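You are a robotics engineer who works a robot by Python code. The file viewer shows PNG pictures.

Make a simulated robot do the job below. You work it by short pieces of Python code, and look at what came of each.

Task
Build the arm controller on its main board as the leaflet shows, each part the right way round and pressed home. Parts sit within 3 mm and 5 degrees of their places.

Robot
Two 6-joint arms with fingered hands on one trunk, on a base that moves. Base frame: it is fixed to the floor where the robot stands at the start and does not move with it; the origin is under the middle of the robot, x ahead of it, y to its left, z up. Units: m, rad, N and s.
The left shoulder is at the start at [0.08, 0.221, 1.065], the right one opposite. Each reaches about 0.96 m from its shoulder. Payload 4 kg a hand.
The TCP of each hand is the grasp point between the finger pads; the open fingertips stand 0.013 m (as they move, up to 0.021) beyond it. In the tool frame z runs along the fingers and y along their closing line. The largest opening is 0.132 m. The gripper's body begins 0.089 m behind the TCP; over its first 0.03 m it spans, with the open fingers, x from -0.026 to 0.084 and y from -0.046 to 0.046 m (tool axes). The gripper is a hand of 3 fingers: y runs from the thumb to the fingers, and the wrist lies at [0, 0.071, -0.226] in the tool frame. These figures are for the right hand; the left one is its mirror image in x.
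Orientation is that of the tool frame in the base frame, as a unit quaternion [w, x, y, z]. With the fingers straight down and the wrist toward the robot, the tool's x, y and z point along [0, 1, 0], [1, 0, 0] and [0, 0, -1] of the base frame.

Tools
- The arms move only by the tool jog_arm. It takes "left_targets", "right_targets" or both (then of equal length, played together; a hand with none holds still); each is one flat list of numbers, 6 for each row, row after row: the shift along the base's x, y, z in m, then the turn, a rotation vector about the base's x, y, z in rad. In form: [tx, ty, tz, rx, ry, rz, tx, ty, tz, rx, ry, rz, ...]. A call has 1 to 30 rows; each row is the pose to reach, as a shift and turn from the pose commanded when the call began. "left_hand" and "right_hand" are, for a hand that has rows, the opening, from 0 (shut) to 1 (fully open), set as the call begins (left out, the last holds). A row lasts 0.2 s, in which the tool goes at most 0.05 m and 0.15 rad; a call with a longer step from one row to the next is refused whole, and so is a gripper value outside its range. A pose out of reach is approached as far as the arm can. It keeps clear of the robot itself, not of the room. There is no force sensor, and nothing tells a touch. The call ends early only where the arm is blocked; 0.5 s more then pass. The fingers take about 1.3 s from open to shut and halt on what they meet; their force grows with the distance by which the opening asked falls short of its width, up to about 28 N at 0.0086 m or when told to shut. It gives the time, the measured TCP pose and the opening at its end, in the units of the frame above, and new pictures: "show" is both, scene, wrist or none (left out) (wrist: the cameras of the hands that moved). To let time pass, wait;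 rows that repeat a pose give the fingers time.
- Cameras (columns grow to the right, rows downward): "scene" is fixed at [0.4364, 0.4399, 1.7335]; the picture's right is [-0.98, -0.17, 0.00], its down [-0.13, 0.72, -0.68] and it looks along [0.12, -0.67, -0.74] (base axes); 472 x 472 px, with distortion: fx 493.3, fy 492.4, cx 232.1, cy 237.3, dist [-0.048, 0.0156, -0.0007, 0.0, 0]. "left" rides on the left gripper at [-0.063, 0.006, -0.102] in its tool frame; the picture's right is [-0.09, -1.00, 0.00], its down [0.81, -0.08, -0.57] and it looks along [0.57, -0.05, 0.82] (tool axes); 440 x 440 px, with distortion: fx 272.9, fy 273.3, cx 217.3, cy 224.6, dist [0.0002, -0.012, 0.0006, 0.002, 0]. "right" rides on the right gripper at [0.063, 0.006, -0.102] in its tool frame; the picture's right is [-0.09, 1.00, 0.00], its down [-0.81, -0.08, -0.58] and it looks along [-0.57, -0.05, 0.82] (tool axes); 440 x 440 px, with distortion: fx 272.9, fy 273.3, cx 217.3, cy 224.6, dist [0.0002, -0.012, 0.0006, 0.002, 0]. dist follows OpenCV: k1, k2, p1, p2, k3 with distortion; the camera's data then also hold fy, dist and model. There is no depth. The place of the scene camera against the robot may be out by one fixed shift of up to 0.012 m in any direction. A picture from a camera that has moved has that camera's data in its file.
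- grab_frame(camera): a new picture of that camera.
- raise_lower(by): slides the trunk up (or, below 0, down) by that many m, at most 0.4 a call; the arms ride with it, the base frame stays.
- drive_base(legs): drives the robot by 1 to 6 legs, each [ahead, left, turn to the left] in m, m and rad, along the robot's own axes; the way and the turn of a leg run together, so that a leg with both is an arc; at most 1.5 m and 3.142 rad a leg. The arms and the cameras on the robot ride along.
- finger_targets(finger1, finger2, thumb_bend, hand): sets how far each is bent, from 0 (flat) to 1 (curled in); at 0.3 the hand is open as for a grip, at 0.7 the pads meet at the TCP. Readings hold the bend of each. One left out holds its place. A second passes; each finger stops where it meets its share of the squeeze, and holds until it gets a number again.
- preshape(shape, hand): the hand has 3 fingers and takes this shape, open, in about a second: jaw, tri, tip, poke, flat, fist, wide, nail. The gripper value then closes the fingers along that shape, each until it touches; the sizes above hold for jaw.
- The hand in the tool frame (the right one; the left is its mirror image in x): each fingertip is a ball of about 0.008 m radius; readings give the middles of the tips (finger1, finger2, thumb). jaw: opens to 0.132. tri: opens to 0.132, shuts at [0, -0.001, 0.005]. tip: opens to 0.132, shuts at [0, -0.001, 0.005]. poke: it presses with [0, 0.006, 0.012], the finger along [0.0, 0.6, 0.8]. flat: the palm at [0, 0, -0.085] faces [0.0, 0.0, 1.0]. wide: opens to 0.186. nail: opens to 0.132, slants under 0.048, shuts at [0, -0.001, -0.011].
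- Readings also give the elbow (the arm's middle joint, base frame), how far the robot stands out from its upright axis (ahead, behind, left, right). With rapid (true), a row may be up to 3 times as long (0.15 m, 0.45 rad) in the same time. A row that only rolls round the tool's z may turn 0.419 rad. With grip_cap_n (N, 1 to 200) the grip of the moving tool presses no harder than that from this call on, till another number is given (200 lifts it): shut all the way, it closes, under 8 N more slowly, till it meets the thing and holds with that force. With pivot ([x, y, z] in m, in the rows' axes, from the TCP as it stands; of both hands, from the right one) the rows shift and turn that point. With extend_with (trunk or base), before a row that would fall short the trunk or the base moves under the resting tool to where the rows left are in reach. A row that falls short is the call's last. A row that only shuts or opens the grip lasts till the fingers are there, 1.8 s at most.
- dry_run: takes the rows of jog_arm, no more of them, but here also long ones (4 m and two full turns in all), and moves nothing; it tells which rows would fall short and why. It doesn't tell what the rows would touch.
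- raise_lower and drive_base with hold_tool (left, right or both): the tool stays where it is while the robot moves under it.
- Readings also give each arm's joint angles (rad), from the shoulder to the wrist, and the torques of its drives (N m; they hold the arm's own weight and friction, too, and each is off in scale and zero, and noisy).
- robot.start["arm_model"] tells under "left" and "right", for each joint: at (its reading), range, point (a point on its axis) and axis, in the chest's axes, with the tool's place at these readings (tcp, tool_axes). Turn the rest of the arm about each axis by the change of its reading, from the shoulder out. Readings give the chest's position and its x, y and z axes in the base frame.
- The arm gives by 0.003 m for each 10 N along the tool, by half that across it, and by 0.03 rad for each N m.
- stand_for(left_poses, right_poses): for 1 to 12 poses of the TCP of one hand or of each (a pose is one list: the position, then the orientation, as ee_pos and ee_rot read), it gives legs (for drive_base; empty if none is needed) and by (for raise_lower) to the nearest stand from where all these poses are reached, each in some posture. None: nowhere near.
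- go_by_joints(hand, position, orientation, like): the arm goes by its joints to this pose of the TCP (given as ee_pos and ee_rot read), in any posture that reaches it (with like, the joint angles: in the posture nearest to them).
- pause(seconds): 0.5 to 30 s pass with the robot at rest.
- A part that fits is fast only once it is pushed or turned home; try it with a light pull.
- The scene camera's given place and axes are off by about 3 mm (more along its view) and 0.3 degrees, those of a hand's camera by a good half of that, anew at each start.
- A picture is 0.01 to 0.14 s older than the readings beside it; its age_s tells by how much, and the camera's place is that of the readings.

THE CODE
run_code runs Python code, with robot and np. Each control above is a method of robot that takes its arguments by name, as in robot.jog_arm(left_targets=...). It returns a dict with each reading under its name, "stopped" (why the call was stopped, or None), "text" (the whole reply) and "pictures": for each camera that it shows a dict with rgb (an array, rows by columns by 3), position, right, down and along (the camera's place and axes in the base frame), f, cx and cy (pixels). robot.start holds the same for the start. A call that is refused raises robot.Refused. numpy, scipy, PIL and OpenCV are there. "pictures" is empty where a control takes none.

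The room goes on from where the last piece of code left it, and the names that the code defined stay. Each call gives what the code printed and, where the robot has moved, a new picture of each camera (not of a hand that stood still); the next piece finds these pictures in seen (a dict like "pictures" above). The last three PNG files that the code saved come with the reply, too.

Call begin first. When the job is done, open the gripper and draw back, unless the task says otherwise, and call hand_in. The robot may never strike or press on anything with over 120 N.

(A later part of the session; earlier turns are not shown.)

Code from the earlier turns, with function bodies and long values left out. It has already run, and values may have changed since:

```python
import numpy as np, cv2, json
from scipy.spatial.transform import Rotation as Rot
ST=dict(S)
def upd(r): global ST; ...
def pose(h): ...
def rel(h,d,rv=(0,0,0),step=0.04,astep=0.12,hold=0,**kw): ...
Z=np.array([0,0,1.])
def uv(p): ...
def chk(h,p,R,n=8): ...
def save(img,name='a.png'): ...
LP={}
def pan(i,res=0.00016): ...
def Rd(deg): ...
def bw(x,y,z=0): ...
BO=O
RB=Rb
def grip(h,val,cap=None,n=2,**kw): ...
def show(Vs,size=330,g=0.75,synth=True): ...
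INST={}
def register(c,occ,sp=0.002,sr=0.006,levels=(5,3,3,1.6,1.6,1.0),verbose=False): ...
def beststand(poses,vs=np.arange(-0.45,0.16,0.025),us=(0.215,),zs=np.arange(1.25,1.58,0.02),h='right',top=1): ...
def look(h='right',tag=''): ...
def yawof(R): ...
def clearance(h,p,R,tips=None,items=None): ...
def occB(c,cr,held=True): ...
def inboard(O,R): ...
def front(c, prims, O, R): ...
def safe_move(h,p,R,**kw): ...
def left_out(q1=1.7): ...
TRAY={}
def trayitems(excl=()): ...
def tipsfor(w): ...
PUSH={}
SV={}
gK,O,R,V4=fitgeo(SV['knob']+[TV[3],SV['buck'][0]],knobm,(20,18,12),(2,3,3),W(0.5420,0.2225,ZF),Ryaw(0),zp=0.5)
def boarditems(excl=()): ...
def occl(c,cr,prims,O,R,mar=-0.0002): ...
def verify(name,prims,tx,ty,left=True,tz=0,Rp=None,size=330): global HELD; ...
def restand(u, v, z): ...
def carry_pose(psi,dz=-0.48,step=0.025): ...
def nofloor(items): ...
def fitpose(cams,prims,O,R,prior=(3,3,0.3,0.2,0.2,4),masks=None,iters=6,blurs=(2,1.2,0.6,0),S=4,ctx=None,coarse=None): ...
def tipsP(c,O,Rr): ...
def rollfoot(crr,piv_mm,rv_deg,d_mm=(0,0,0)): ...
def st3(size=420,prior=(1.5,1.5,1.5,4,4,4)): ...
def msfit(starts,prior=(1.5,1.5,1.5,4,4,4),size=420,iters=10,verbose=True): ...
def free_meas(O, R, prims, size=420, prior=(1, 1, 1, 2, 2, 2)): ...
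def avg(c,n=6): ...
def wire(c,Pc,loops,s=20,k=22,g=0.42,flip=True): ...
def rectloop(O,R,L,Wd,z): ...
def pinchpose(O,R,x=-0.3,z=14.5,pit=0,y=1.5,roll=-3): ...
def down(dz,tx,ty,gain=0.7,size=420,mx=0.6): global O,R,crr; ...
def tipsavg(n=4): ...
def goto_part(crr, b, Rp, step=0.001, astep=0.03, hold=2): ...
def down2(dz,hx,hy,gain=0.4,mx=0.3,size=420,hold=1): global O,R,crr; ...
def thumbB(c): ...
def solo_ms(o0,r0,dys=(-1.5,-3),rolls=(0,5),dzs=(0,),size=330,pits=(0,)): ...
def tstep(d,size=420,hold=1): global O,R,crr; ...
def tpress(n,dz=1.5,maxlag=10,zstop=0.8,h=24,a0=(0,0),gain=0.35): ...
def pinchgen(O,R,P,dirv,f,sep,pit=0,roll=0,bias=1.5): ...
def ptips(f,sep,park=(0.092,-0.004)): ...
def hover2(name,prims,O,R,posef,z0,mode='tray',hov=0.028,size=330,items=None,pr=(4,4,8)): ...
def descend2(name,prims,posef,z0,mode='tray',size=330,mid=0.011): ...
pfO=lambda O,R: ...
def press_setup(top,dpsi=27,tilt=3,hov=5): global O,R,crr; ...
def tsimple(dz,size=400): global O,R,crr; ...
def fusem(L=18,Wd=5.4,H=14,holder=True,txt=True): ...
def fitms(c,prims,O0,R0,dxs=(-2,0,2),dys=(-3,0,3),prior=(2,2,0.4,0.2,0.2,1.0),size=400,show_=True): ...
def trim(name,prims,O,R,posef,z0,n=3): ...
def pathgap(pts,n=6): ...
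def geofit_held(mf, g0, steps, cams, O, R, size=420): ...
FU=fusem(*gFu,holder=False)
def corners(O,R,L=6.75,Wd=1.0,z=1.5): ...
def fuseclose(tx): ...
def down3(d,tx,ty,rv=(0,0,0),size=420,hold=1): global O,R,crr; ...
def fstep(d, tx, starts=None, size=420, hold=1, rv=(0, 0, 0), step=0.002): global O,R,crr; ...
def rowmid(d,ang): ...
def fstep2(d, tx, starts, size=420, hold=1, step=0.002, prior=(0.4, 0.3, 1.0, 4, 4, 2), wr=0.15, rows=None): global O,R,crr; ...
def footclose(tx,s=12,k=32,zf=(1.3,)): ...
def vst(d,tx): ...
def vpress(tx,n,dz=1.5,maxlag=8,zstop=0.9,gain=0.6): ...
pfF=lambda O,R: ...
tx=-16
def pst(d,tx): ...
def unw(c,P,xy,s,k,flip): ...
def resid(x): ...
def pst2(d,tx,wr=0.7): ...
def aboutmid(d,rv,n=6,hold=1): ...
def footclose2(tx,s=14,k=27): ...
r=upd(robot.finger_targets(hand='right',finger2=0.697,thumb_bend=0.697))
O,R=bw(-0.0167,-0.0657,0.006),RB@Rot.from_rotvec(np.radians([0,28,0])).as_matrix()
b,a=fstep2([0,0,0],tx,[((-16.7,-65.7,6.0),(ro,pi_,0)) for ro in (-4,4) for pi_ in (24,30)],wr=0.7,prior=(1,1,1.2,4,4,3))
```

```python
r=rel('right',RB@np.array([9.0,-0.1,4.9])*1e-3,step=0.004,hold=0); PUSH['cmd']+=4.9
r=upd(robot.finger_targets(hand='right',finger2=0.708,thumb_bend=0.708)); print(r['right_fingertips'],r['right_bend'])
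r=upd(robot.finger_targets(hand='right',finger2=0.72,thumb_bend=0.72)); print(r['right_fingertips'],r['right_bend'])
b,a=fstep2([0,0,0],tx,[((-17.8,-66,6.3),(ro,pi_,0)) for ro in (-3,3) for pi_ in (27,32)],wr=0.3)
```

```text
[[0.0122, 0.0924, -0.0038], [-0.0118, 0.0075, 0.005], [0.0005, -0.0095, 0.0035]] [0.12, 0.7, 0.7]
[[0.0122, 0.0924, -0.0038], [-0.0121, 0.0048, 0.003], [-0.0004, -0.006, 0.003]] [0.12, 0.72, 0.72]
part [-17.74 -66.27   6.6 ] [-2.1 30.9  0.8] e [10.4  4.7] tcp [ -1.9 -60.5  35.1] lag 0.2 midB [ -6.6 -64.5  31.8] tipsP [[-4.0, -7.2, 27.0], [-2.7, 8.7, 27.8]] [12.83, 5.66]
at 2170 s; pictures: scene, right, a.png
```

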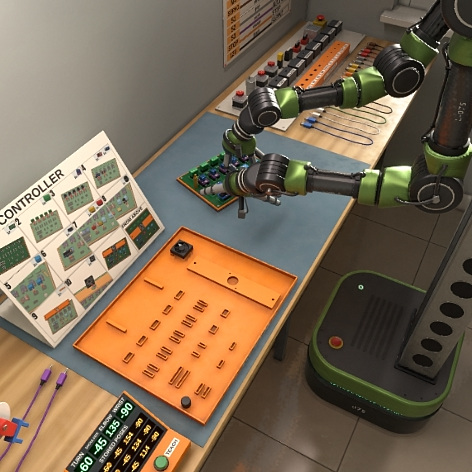

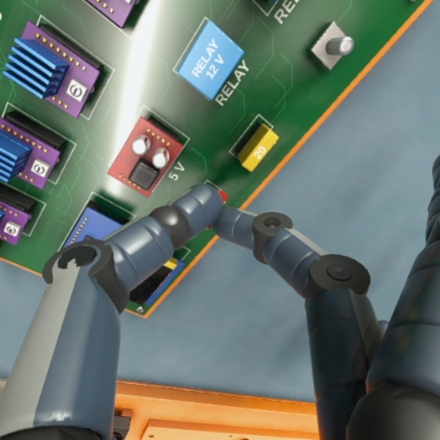

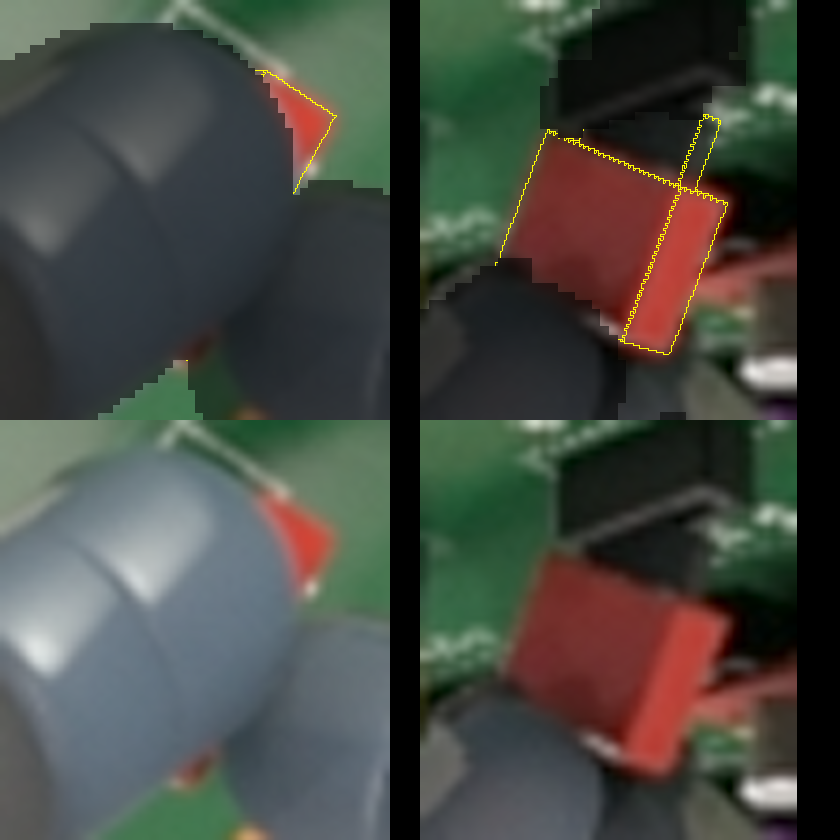

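```python
def vst(d,tx,wr=0.3):
    b,a=inboard(O,R)
    a2=a+np.array([-np.degrees(d[1]/24),np.degrees(d[0]/24),0])
    b2=b-np.array([np.radians(a2[1]-a[1])*3,0,0])
    st=[(b,a),(b2+[0,0,min(d[2],0)*0.5],a2),((b+b2)/2,(a+a2)/2),(b2,a2+[-6,-5,0]),(b2,a2+[6,5,0])]
    if abs(a[1])<12: st+=[((tx+0.4,-66,b[2]-1.2),(0,0,0)),((tx+0.4,-66,0.7),(0,0,0))]
    return fstep2(d,tx,st,step=0.0015,wr=wr,prior=(0.6,0.4,1.0,4,4,2))
b,a=vst([0,0,-1.5],tx)
b,a=vst([-3.5,0,0],tx)
```

```text
part [-17.7  -66.11   6.55] [-2.5 29.8  0.6] e [8.3 4.4] tcp [ -1.9 -60.5  35. ] lag 1.6 midB [ -6.6 -64.5  31.7] tipsP [[-3.5, -7.5, 26.9], [-2.3, 8.4, 27.8]] [13.33, 5.38] 
part [-17.82 -65.79   5.94] [-2.3 26.   0.5] e [10.4  4.4] tcp [ -4.6 -60.   34.8] lag 1.4 midB [ -9.1 -64.2  31.2] tipsP [[-4.2, -7.2, 26.4], [-2.3, 8.2, 26.8]] [12.46, 4.65]
at 2172 s; pictures: scene, a.png
```

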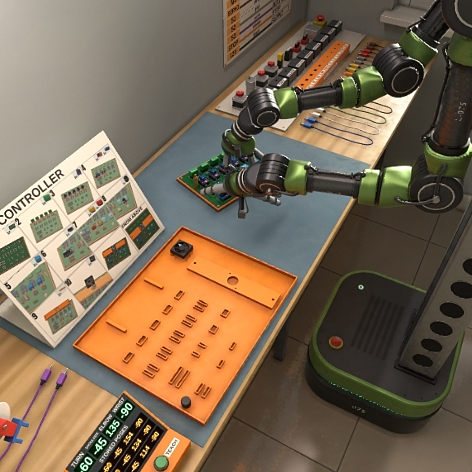

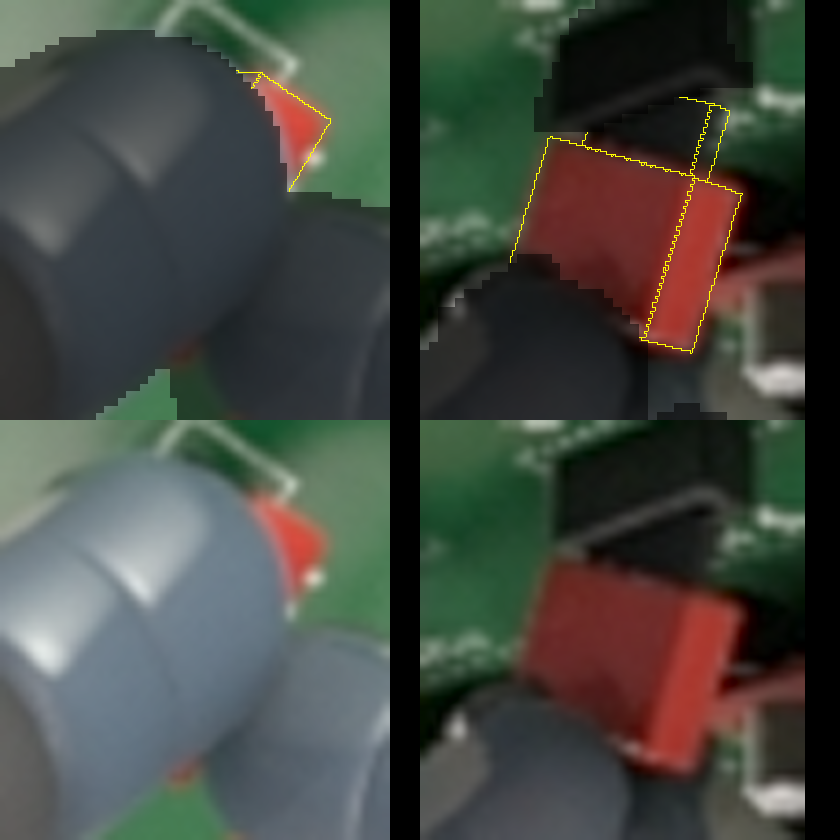

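```python
b,a=vst([-3.2,-0.4,0.5],tx)
b,a=vst([-2.5,0,0.2],tx)
footclose(tx,16,24,zf=(1.3,))
```

```text
part [-17.41 -65.91   5.56] [-1.4 15.   1.1] e [9.3 4. ] tcp [ -8.1 -60.6  35.8] lag 1.9 midB [-12.5 -64.8  32.2] tipsP [[-3.2, -7.3, 27.1], [-1.1, 8.1, 26.9]] [12.59, 5.0] 
part [-17.22 -65.51   5.52] [-1.2  8.5  1.5] e [8.3 3.8] tcp [-10.4 -60.3  35.9] lag 1.8 midB [-14.8 -64.4  32.3] tipsP [[-2.6, -7.2, 27.1], [-0.5, 8.2, 26.6]] [12.19, 4.79]
at 2173 s; pictures: scene, right, a.png, b.png
```

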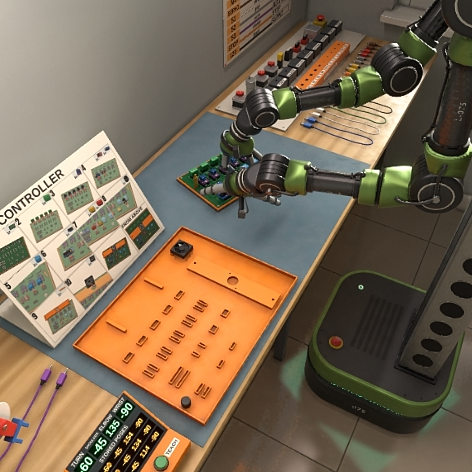

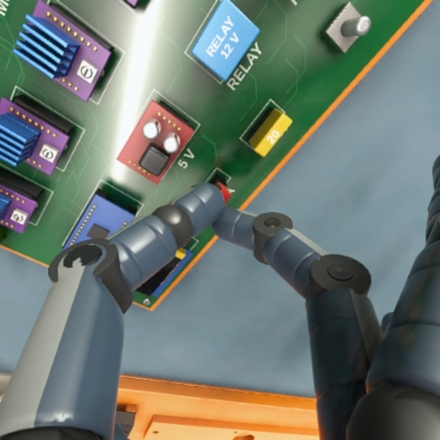

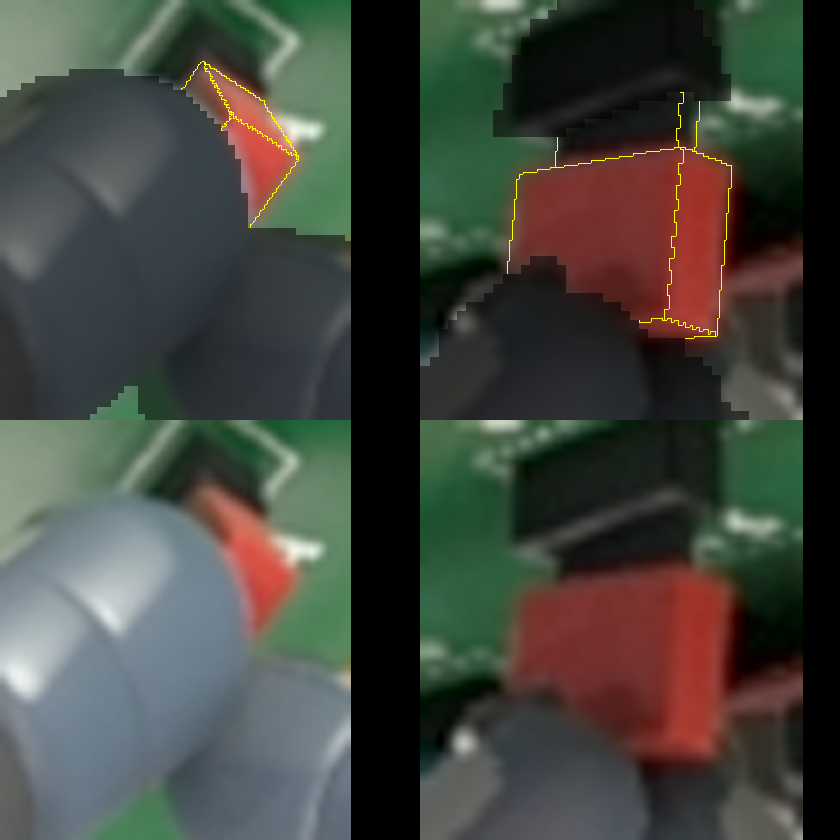

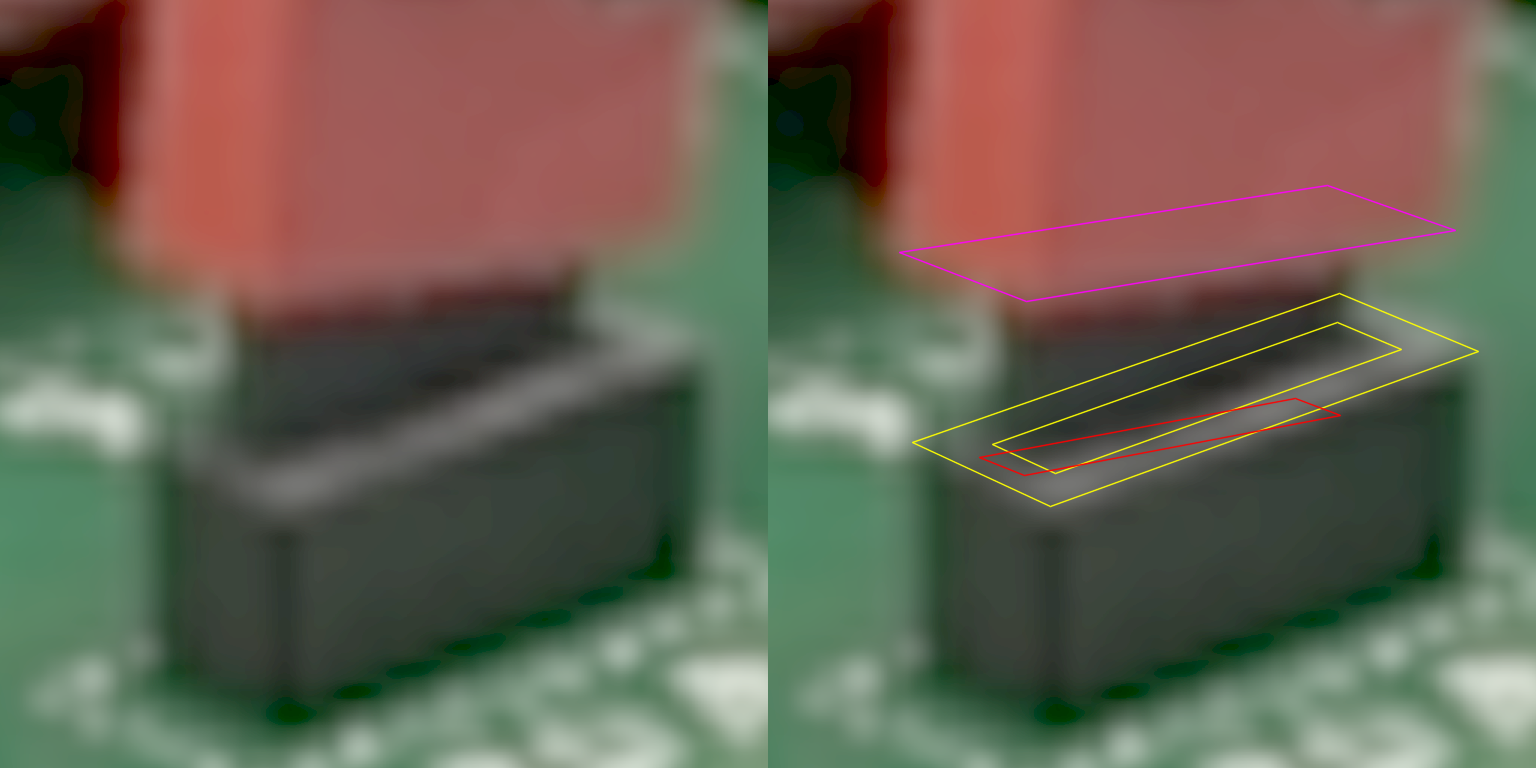

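```python
b,a=vst([-2.2,-0.3,0],tx)
b,a=vpress(tx,1,dz=1.0,gain=0.6)
```

```text
part [-17.14 -65.41   5.56] [-0.1  6.8  1.9] e [9.3 3.9] tcp [-11.7 -60.2  36. ] lag 1.9 midB [-16.  -64.1  32.7] tipsP [[-3.2, -6.7, 27.1], [-0.8, 9.2, 27.0]] [12.04, 5.42] 
part [-16.75 -66.46   5.68] [-8.3 -4.8 -0.2] e [10.1  4.2] tcp [-14.6 -61.2  34.4] lag 1.2 midB [-21.6 -61.8  31.7] tipsP [[-3.0, -8.2, 25.8], [-2.5, 9.8, 27.6]] [11.91, 5.3]
at 2175 s; pictures: scene, right, a.png
```

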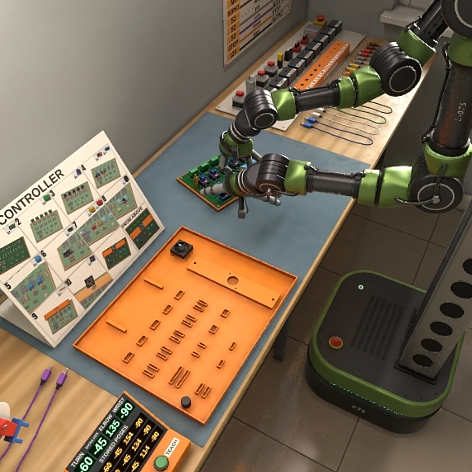

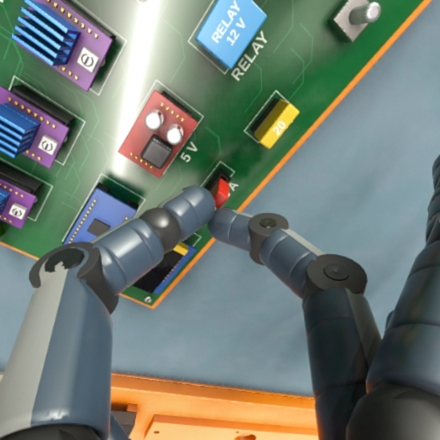

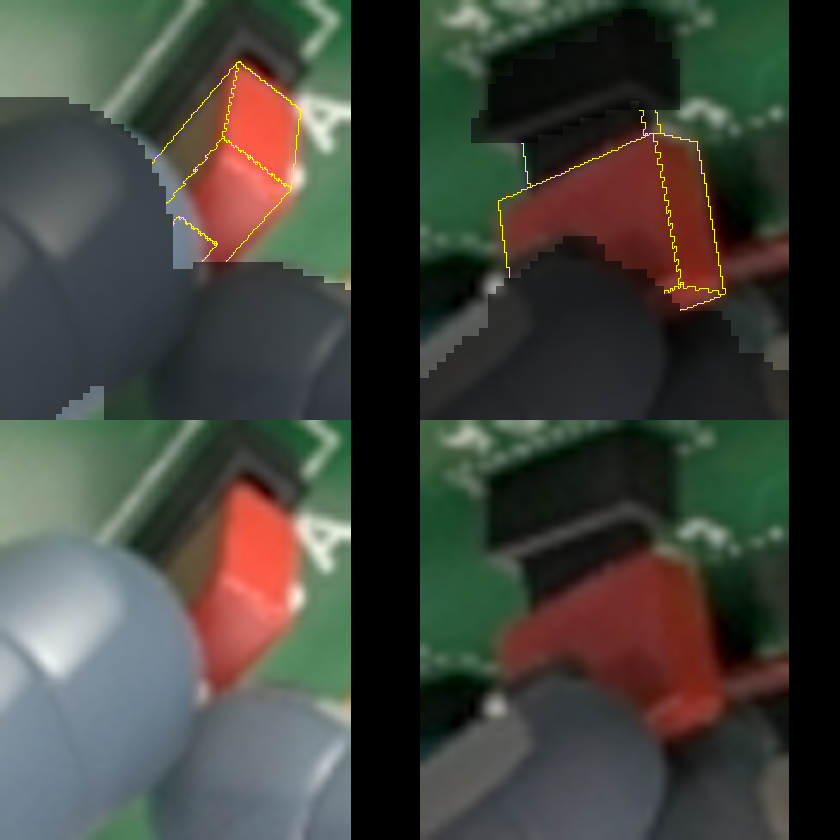

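```python
b,a=vst([1.2,-1.8,-0.8],tx)
if np.abs(a[:2]).max()<9: b,a=vpress(tx,2,dz=1.2,gain=0.5)
```

```text
part [-15.66 -65.98   5.62] [ 4.8 -1.5  0.1] e [8.2 3.7] tcp [-13.1 -63.   34. ] lag 1.7 midB [-18.2 -65.4  29.3] tipsP [[-2.4, -6.2, 26.5], [-1.5, 11.4, 20.7]] [12.64, 4.75] 
part [-15.51 -65.14   5.43] [ 4.6 -4.5  0.7] e [7.5 4. ] tcp [-13.5 -62.6  33.7] lag 2.6 midB [-18.6 -65.   29. ] tipsP [[-1.6, -6.7, 26.6], [-0.8, 10.9, 20.7]] [11.53, 4.67] 
part [-15.74 -65.18   4.54] [ 1.2 -2.9  0.9] e [7.3 3.8] tcp [-13.1 -61.7  32.9] lag 3.0 midB [-18.2 -63.9  28. ] tipsP [[-1.8, -6.9, 25.7], [-0.8, 10.6, 21.4]] [11.22, 4.66]
at 2178 s; pictures: scene, a.png
```

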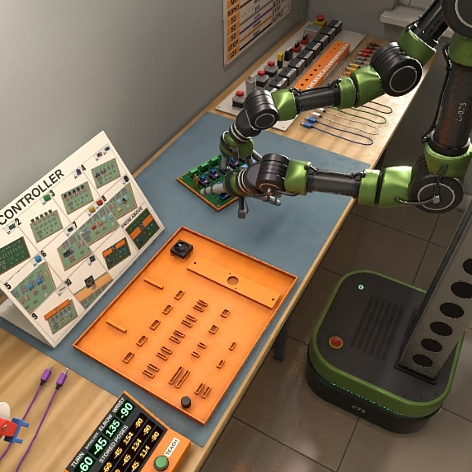

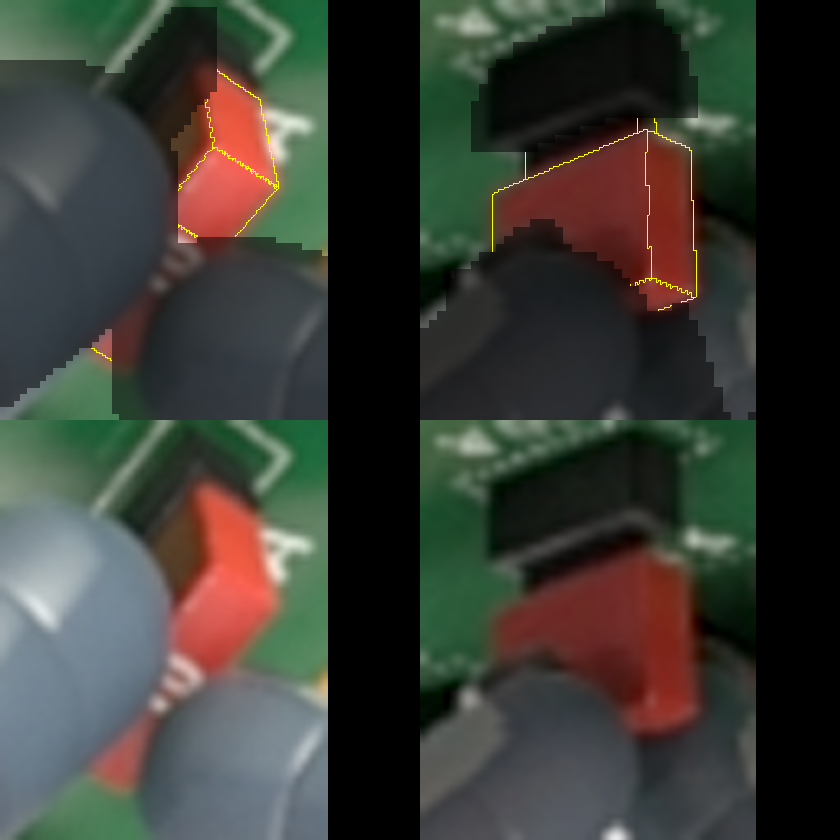

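```python
b,a=vpress(tx,4,dz=1.3,gain=0.5); print(ST['right_bend'])
```

```text
part [-15.84 -65.29   4.18] [2.1 2.1 2.4] e [7.  4.2] tcp [-12.4 -60.7  31.9] lag 3.3 midB [-16.7 -63.9  26.9] tipsP [[-1.2, -6.7, 24.4], [-2.0, 11.3, 20.9]] [10.52, 4.33] 
part [-15.74 -65.55   3.73] [-0.3  0.1  1.9] e [8. 4.] tcp [-13.1 -60.1  31.8] lag 4.4 midB [-17.4 -63.3  26.8] tipsP [[-1.1, -6.9, 24.4], [-2.2, 11.3, 21.8]] [10.02, 3.52] 
part [-15.61 -65.36   1.95] [ 1.  -0.6  2. ] e [7.5 3.9] tcp [-13.2 -60.4  30.1] lag 4.1 midB [-17.5 -63.6  25.2] tipsP [[-1.1, -6.8, 24.7], [-2.1, 11.3, 21.7]] [11.38, 3.47] 
part [-15.33 -65.42   0.84] [ 0.7 -1.4  1.6] e [7.7 3.4] tcp [-13.2 -60.4  28.9] lag 4.2 midB [-17.5 -63.6  24. ] tipsP [[-1.0, -6.8, 24.6], [-2.2, 11.2, 21.7]] [11.52, 3.9] 
[0.12, 0.71, 0.7]
at 2181 s; pictures: scene, right, a.png
```

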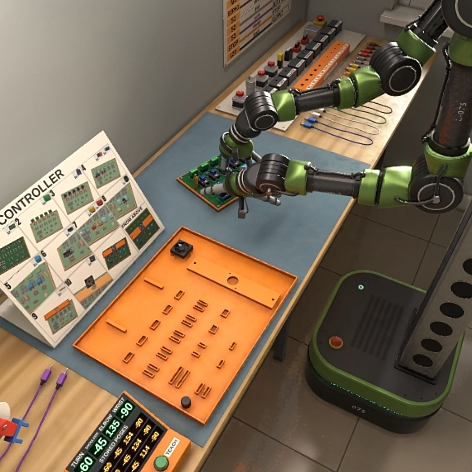

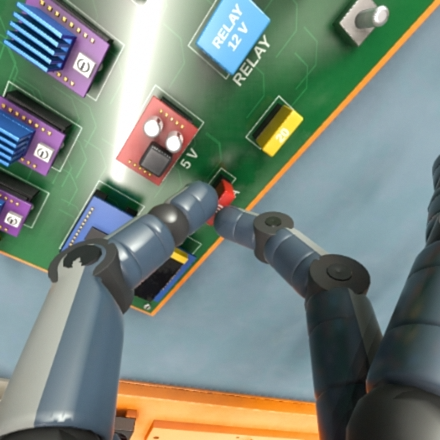

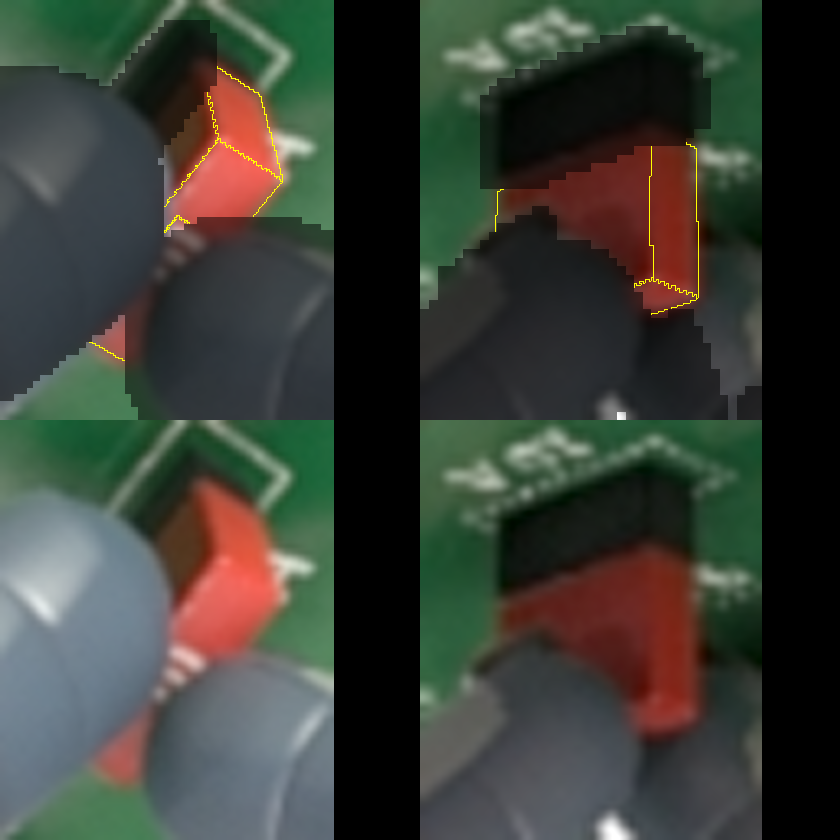

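```python
b,a=vst([0,0,-1.3],tx)
b,a=vst([0,0,-1.3],tx); print(ST['right_bend'])
```

```text
part [-15.39 -65.36   0.96] [ 0.1 -1.   1.6] e [8.7 3.7] tcp [-13.2 -60.1  28.7] lag 5.3 midB [-17.5 -63.3  23.8] tipsP [[-1.1, -6.9, 24.2], [-2.3, 11.2, 21.5]] [10.04, 2.64] 
part [-15.26 -65.51   0.86] [-0.3 -2.3  1.9] e [8.  3.4] tcp [-13.4 -60.   26.7] lag 4.6 midB [-18.5 -63.4  22.2] tipsP [[-2.6, -7.1, 23.3], [-2.2, 11.3, 19.7]] [10.05, 4.05] 
[0.12, 0.72, 0.7]
at 2182 s; pictures: scene, a.png
```

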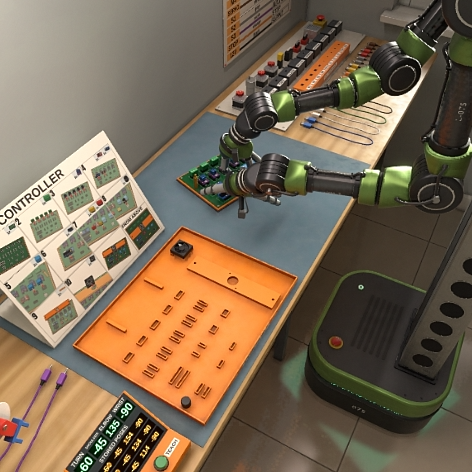

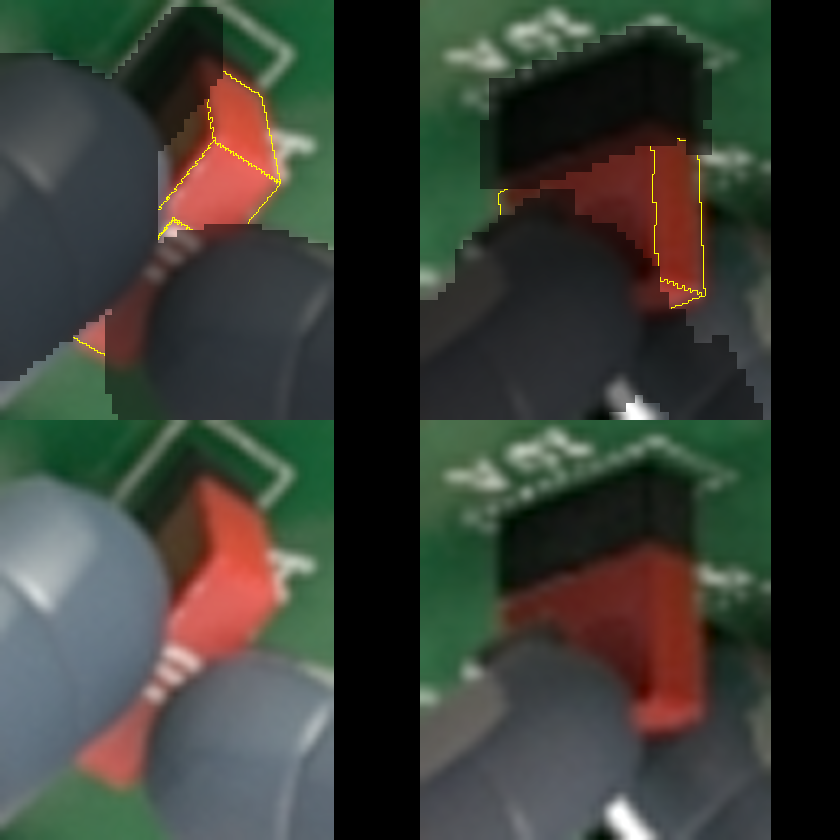

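```python
r=rel('right',[0,0,0.004],step=0.002,hold=0)
r=upd(robot.finger_targets(hand='right',finger2=0.69,thumb_bend=0.69)); print(r['right_fingertips'])
r=rel('right',[0,0,0.022],step=0.005,hold=0)
upd(robot.finger_targets(hand='right',finger2=0.55,thumb_bend=0.55))
b,a=verify('F1',FU,-16,-66,tz=0.6,size=420)
print({k:np.round(v[1]*1000,2).tolist() for k,v in INST.items()})
```

```text
[[0.0122, 0.0924, -0.0038], [-0.0117, 0.01, 0.0044], [-0.0002, -0.0116, 0.0034]]
F1 seat [-15.58 -65.52   0.86] [ 0.93 -1.08  2.82] ncc [0.84 0.76]
{'T5': [80.0, 62.0, 0.3], 'T4': [40.0, 62.0, 0.3], 'T3': [0.0, 62.0, 0.3], 'T1': [-80.0, 62.0, 0.3], 'D4': [40.0, 18.0, 3.49], 'D1': [-80.0, 18.0, 3.41], 'nano': [-72.0, -28.0, 3.73], 'D2': [-40.0, 18.0, 3.38], 'T2': [-40.0, 62.0, 0.08], 'D3': [0.0, 18.0, 3.47], 'buck': [-10.0, -28.0, 3.83], 'D5': [80.0, 18.0, 3.48], 'R2': [80.0, -28.0, 0.66], 'R1': [40.0, -28.0, 0.61], 'oled': [-72.0, -67.0, 3.67], 'F2': [26.0, -66.0, 0.84], 'F1': [-16.0, -66.0, 0.86]}
at 2187 s; pictures: scene, right, a.png
```

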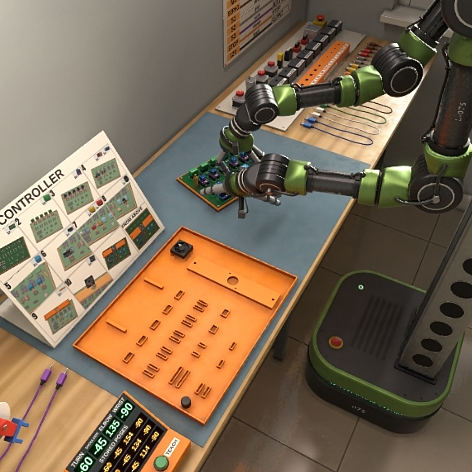

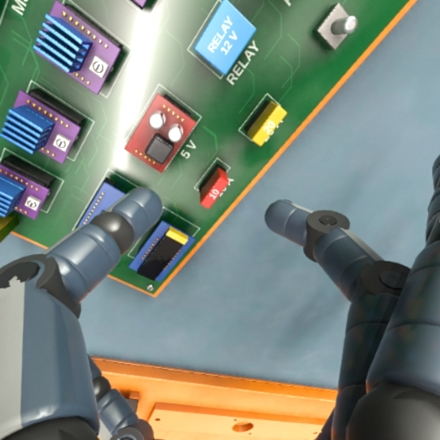

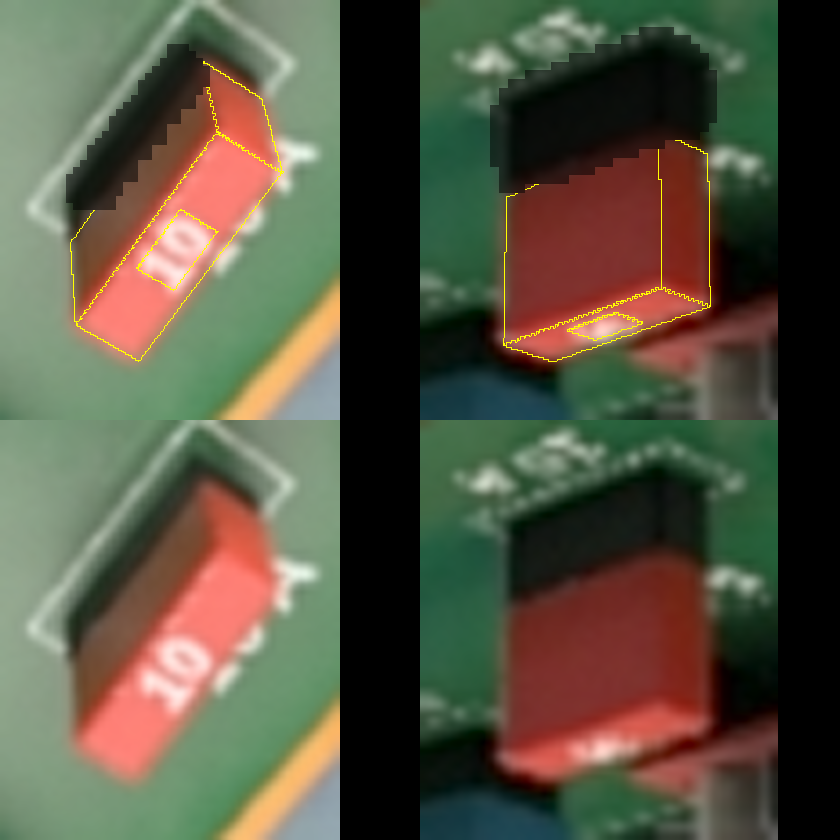

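```python
def recheck(names,size=300,left=True):
    cr=look('right'); crr,n1=register(cr,occB(cr,cr),levels=(5,3,3,1.6,1.6)); cams=[crr]
    if left:
        cl=look('left'); clr,n2=register(cl,occB(cl,crr),sp=0.003,sr=0.008,levels=(8,5,5,3,3,1.6,1.6)); cams.append(clr)
    allV=[]
    for name in names:
        prims,O0,Rp=INST.pop(name)
        try:
            O1,R1=BO+RB@O0,RB@Rp
            ms=[occl(c,crr,prims,O1,R1)|front(c,prims,O1,R1) for c in cams]
            O1,R1,x,sd,Vs=fitpose(cams,prims,O1,R1,prior=(1,1,1.5,2,2,2),masks=ms,iters=7,blurs=(1.2,0.8,0.5,0),S=5,coarse=False)
            b,a=inboard(O1,R1@Rp.T); print(name,'was',np.round(O0*1000,2),'now',np.round(b,2),np.round(a,1)); allV+=list(Vs)
        finally: INST[name]=(prims,O0,Rp)
    save(show(allV,size))
recheck(['F2','buck','R1','oled'],size=190)
```

```text
F2 was [ 26.   -66.     0.84] now [ 26.48 -65.89   0.96] [ 0.2 -1.   2. ]
buck was [-10.   -28.     3.83] now [ -9.87 -27.79   3.75] [1.2 0.2 0.2]
R1 was [ 40.   -28.     0.61] now [ 39.74 -28.2    0.62] [-0.3  0.7  0.6]
oled was [-72.   -67.     3.67] now [-71.74 -66.82   3.62] [ 0.2 -0.6  0.6]
at 2187 s; pictures: a.png
```

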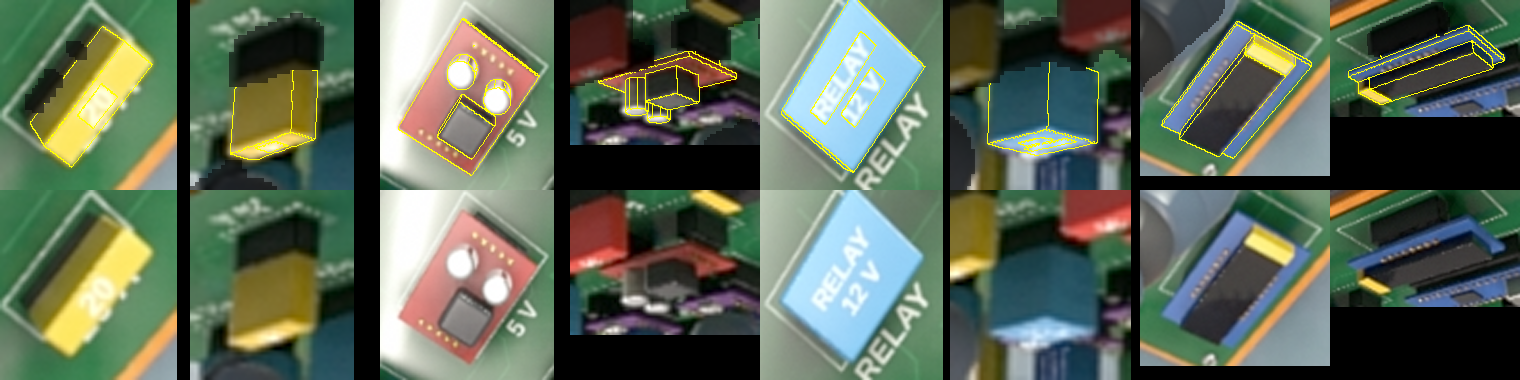

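```python
print(gK, uv(TRAY['knob'][1]), type(LP), type(LP[8]))
ims=[pan(i,0.00016) if False else None for i in (8,)]
```

```text
(np.float64(19.258811588581793), np.float64(14.810007780611594), np.float64(6.944443790010793)) [0.5408 0.2243 0.7855] <class 'dict'> <class 'dict'>
at 2187 s; pictures: none, as the robot has not moved
```

```python
P8=pan(8,0.00014); P9=pan(9,0.00014); P10=pan(10,0.00014); P11=pan(11,0.00014); P12=pan(12,0.00014)
save(np.vstack([np.hstack([P8,P9]),np.hstack([P10,P11])]),'a.png'); save(pan(12,0.0001),'b.png')
```

```text
at 2187 s; pictures: a.png, b.png
```

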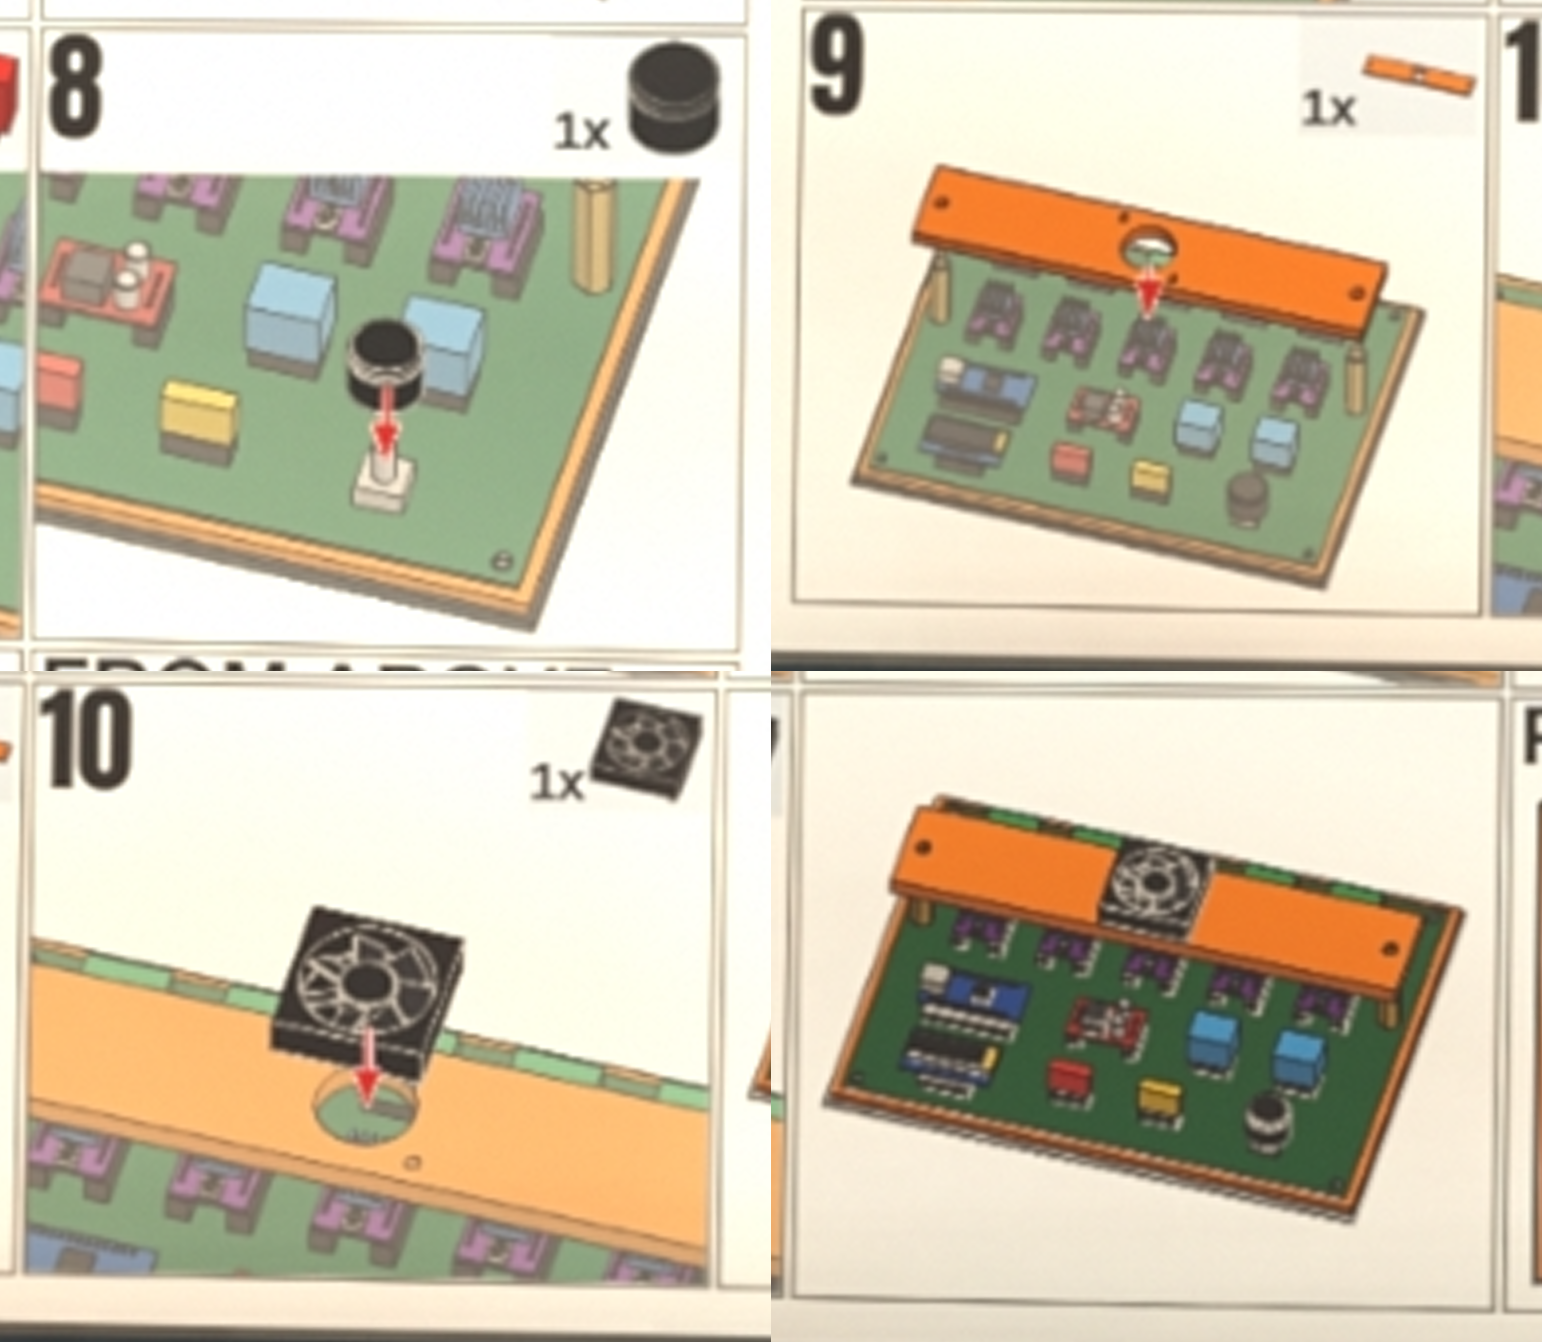

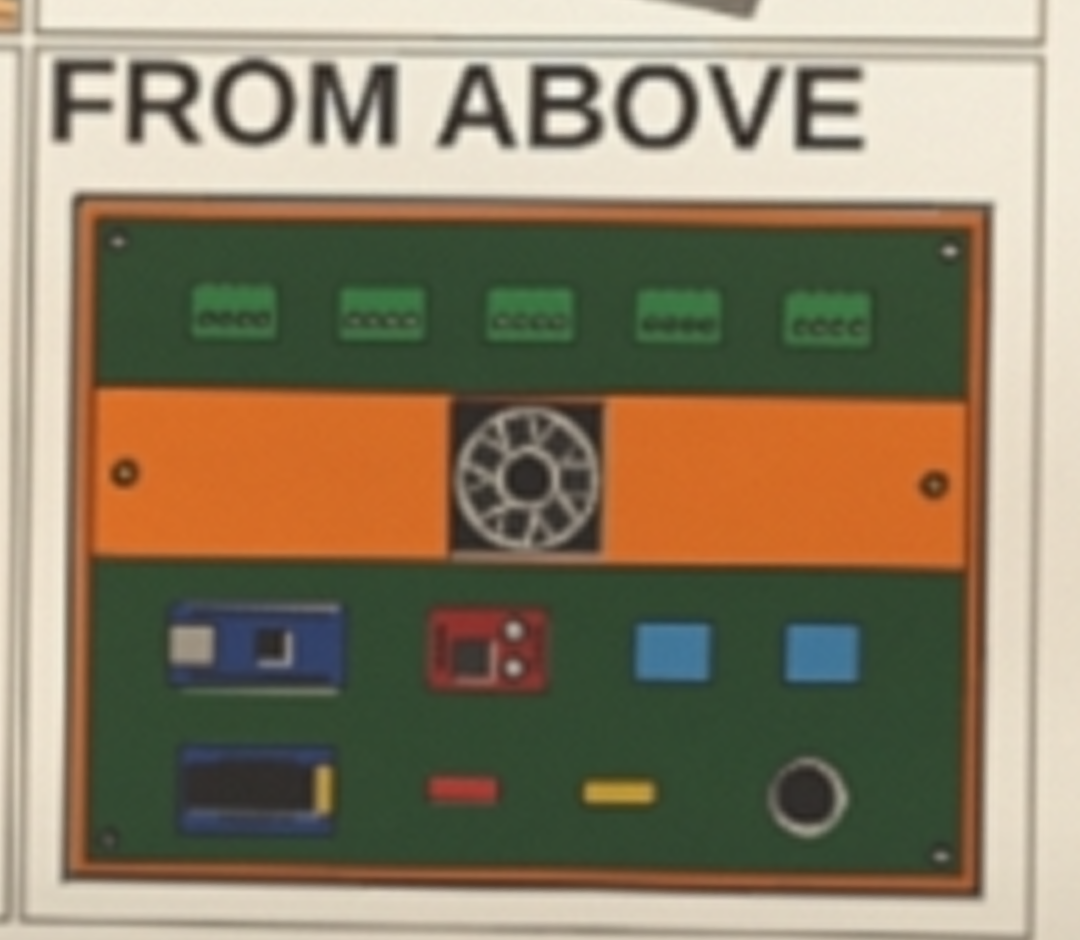

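```python
_,OK_,RK_=TRAY['knob']; print(yawof(RK_),[ (p_['name'] if isinstance(p_,dict) else '') for p_ in TRAY['tray'][0]][:8], np.round(uv(TRAY['tray'][1]),4), yawof(TRAY['tray'][2]))
def kgrasp(P,psi,zg=11.5,yoff=2.9):
    Rg=Rd(psi); return P+Z*zg*1e-3-Rg@np.array([0,(yoff-0.6)*1e-3,0.0045]),Rg
for psi in range(60,225,15):
    pg,Rg=kgrasp(np.r_[OK_[:2],0.7845],psi)
    pb,Rb=kgrasp(bw(0.076,-0.066,0.007),psi)
    it=[i for i in boarditems([]) if i[0]!='fix']
    print(psi,'tray',clearance('right',pg,Rg,tips=tipsfor(0.030),items=nofloor(trayitems(['knob']))),beststand([(pg,Rg),(pg+Z*0.06,Rg)],np.arange(-0.1,0.16,0.05),zs=[1.46,1.5]),'| board',clearance('right',pb,Rb,tips=tipsfor(0.015),items=it),clearance('right',pb,Rb,tips=tipsfor(0.026),items=it)[0],beststand([(pb,Rb),(pb+Z*0.06,Rb)],np.arange(-0.55,-0.29,0.05),zs=[1.42,1.46,1.5]))
```

```text
2.1999652122565445 ['wall', 'wall', 'wall', 'wall', 'hD', 'hD', 'hD', 'hD'] [0.6471 0.0324 0.7845] -2.0999999999999837
60 tray (-5.6, 'tray:wall', 5) [array([-0.088,  0.215,  0.05 ,  1.5  ])] | board (4.5, 'F2:fbody', 1) 2.0 [array([ 0.001,  0.215, -0.3  ,  1.5  ])]
75 tray (-8.0, 'tray:wall', 5) [array([-0.07 ,  0.215,  0.05 ,  1.5  ])] | board (6.5, 'F2:fbody', 6) 3.9 [array([ 0.123,  0.215, -0.3  ,  1.5  ])]
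90 tray (-8.0, 'tray:wall', 0) [array([-0.024,  0.215,  0.05 ,  1.5  ])] | board (3.9, 'F2:fbody', 6) 1.7 [array([ 0.265,  0.215, -0.3  ,  1.5  ])]
105 tray (-8.0, 'tray:wall', 0) [array([0.05 , 0.215, 0.05 , 1.5  ])] | board (5.1, 'F2:fbody', 6) 3.4 [array([ 0.42 ,  0.215, -0.3  ,  1.5  ])]
120 tray (-5.4, 'tray:wall', 5) [array([0.149, 0.215, 0.05 , 1.5  ])] | board (3.3, 'R2:bluebody', 10) 1.4 [array([ 0.584,  0.215, -0.3  ,  1.5  ])]
135 tray (-6.4, 'tray:wall', 5) [array([0.275, 0.215, 0.15 , 1.5  ])] | board (-0.6, 'R2:bluebody', 10) -4.3 [array([ 0.749,  0.215, -0.3  ,  1.5  ])]
150 tray (-8.0, 'tray:wall', 5) [array([0.433, 0.215, 0.15 , 1.5  ])] | board (-2.2, 'R2:bluebody', 10) -6.4 [array([ 0.819,  0.215, -0.35 ,  1.5  ])]
165 tray (-6.8, 'tray:wall', 5) [array([0.602, 0.215, 0.15 , 1.5  ])] | board (-2.5, 'R2:bluebody', 10) -6.8 [array([ 0.846,  0.215, -0.5  ,  1.5  ])]
180 tray (-1.1, 'tray:wall', 5) [array([0.774, 0.215, 0.15 , 1.5  ])] | board (-1.0, 'R2:bluebody', 10) -3.9 [array([ 0.684,  0.215, -0.55 ,  1.5  ])]
195 tray (1.3, 'tray:wall', 10) [array([0.796, 0.215, 0.1  , 1.5  ])] | board (4.2, 'R2:bluebody', 10) 2.2 [array([ 0.354,  0.215, -0.55 ,  1.5  ])]
210 tray (-5.1, 'tray:wall', 10) [array([ 0.648,  0.215, -0.05 ,  1.46 ])] | board (5.9, 'R1:bluebody', 10) 2.4 [array([ 0.47 ,  0.215, -0.3  ,  1.5  ])]
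at 2187 s; pictures: none, as the robot has not moved
```

```python
p,Rr=pose('right'); safe_move('right',p+Z*0.06,Rr,step=0.02)
grip('right',0.4,cap=200,n=4)
carry_pose(165,dz=-0.5)
left_out()
restand(0.21,0.05,1.50)
SV['knob2']=[]
for psi,dz in ((150,0.045),(205,0.045),(190,0.030)):
    pg,Rg=kgrasp(np.r_[OK_[:2],0.7845],psi); print(psi,chk('right',pg+Z*dz,Rg)[0])
    if not SV['knob2']: safe_move('right',np.r_[pg[:2],0.92],Rg)
    safe_move('right',pg+Z*dz,Rg,hold=1); SV['knob2'].append(avg(look(),4))
save(np.hstack([wire(c,np.r_[OK_[:2],0.792],[],s=40,k=6,g=0.6,flip=False)[:,:480] for c in SV['knob2']]),'b.png')
```

```text
base (array([0.2043, 0.056 ]), -0.315)
150 0.47
205 0.53
190 0.69
at 2214 s; pictures: scene, right, left, b.png
```

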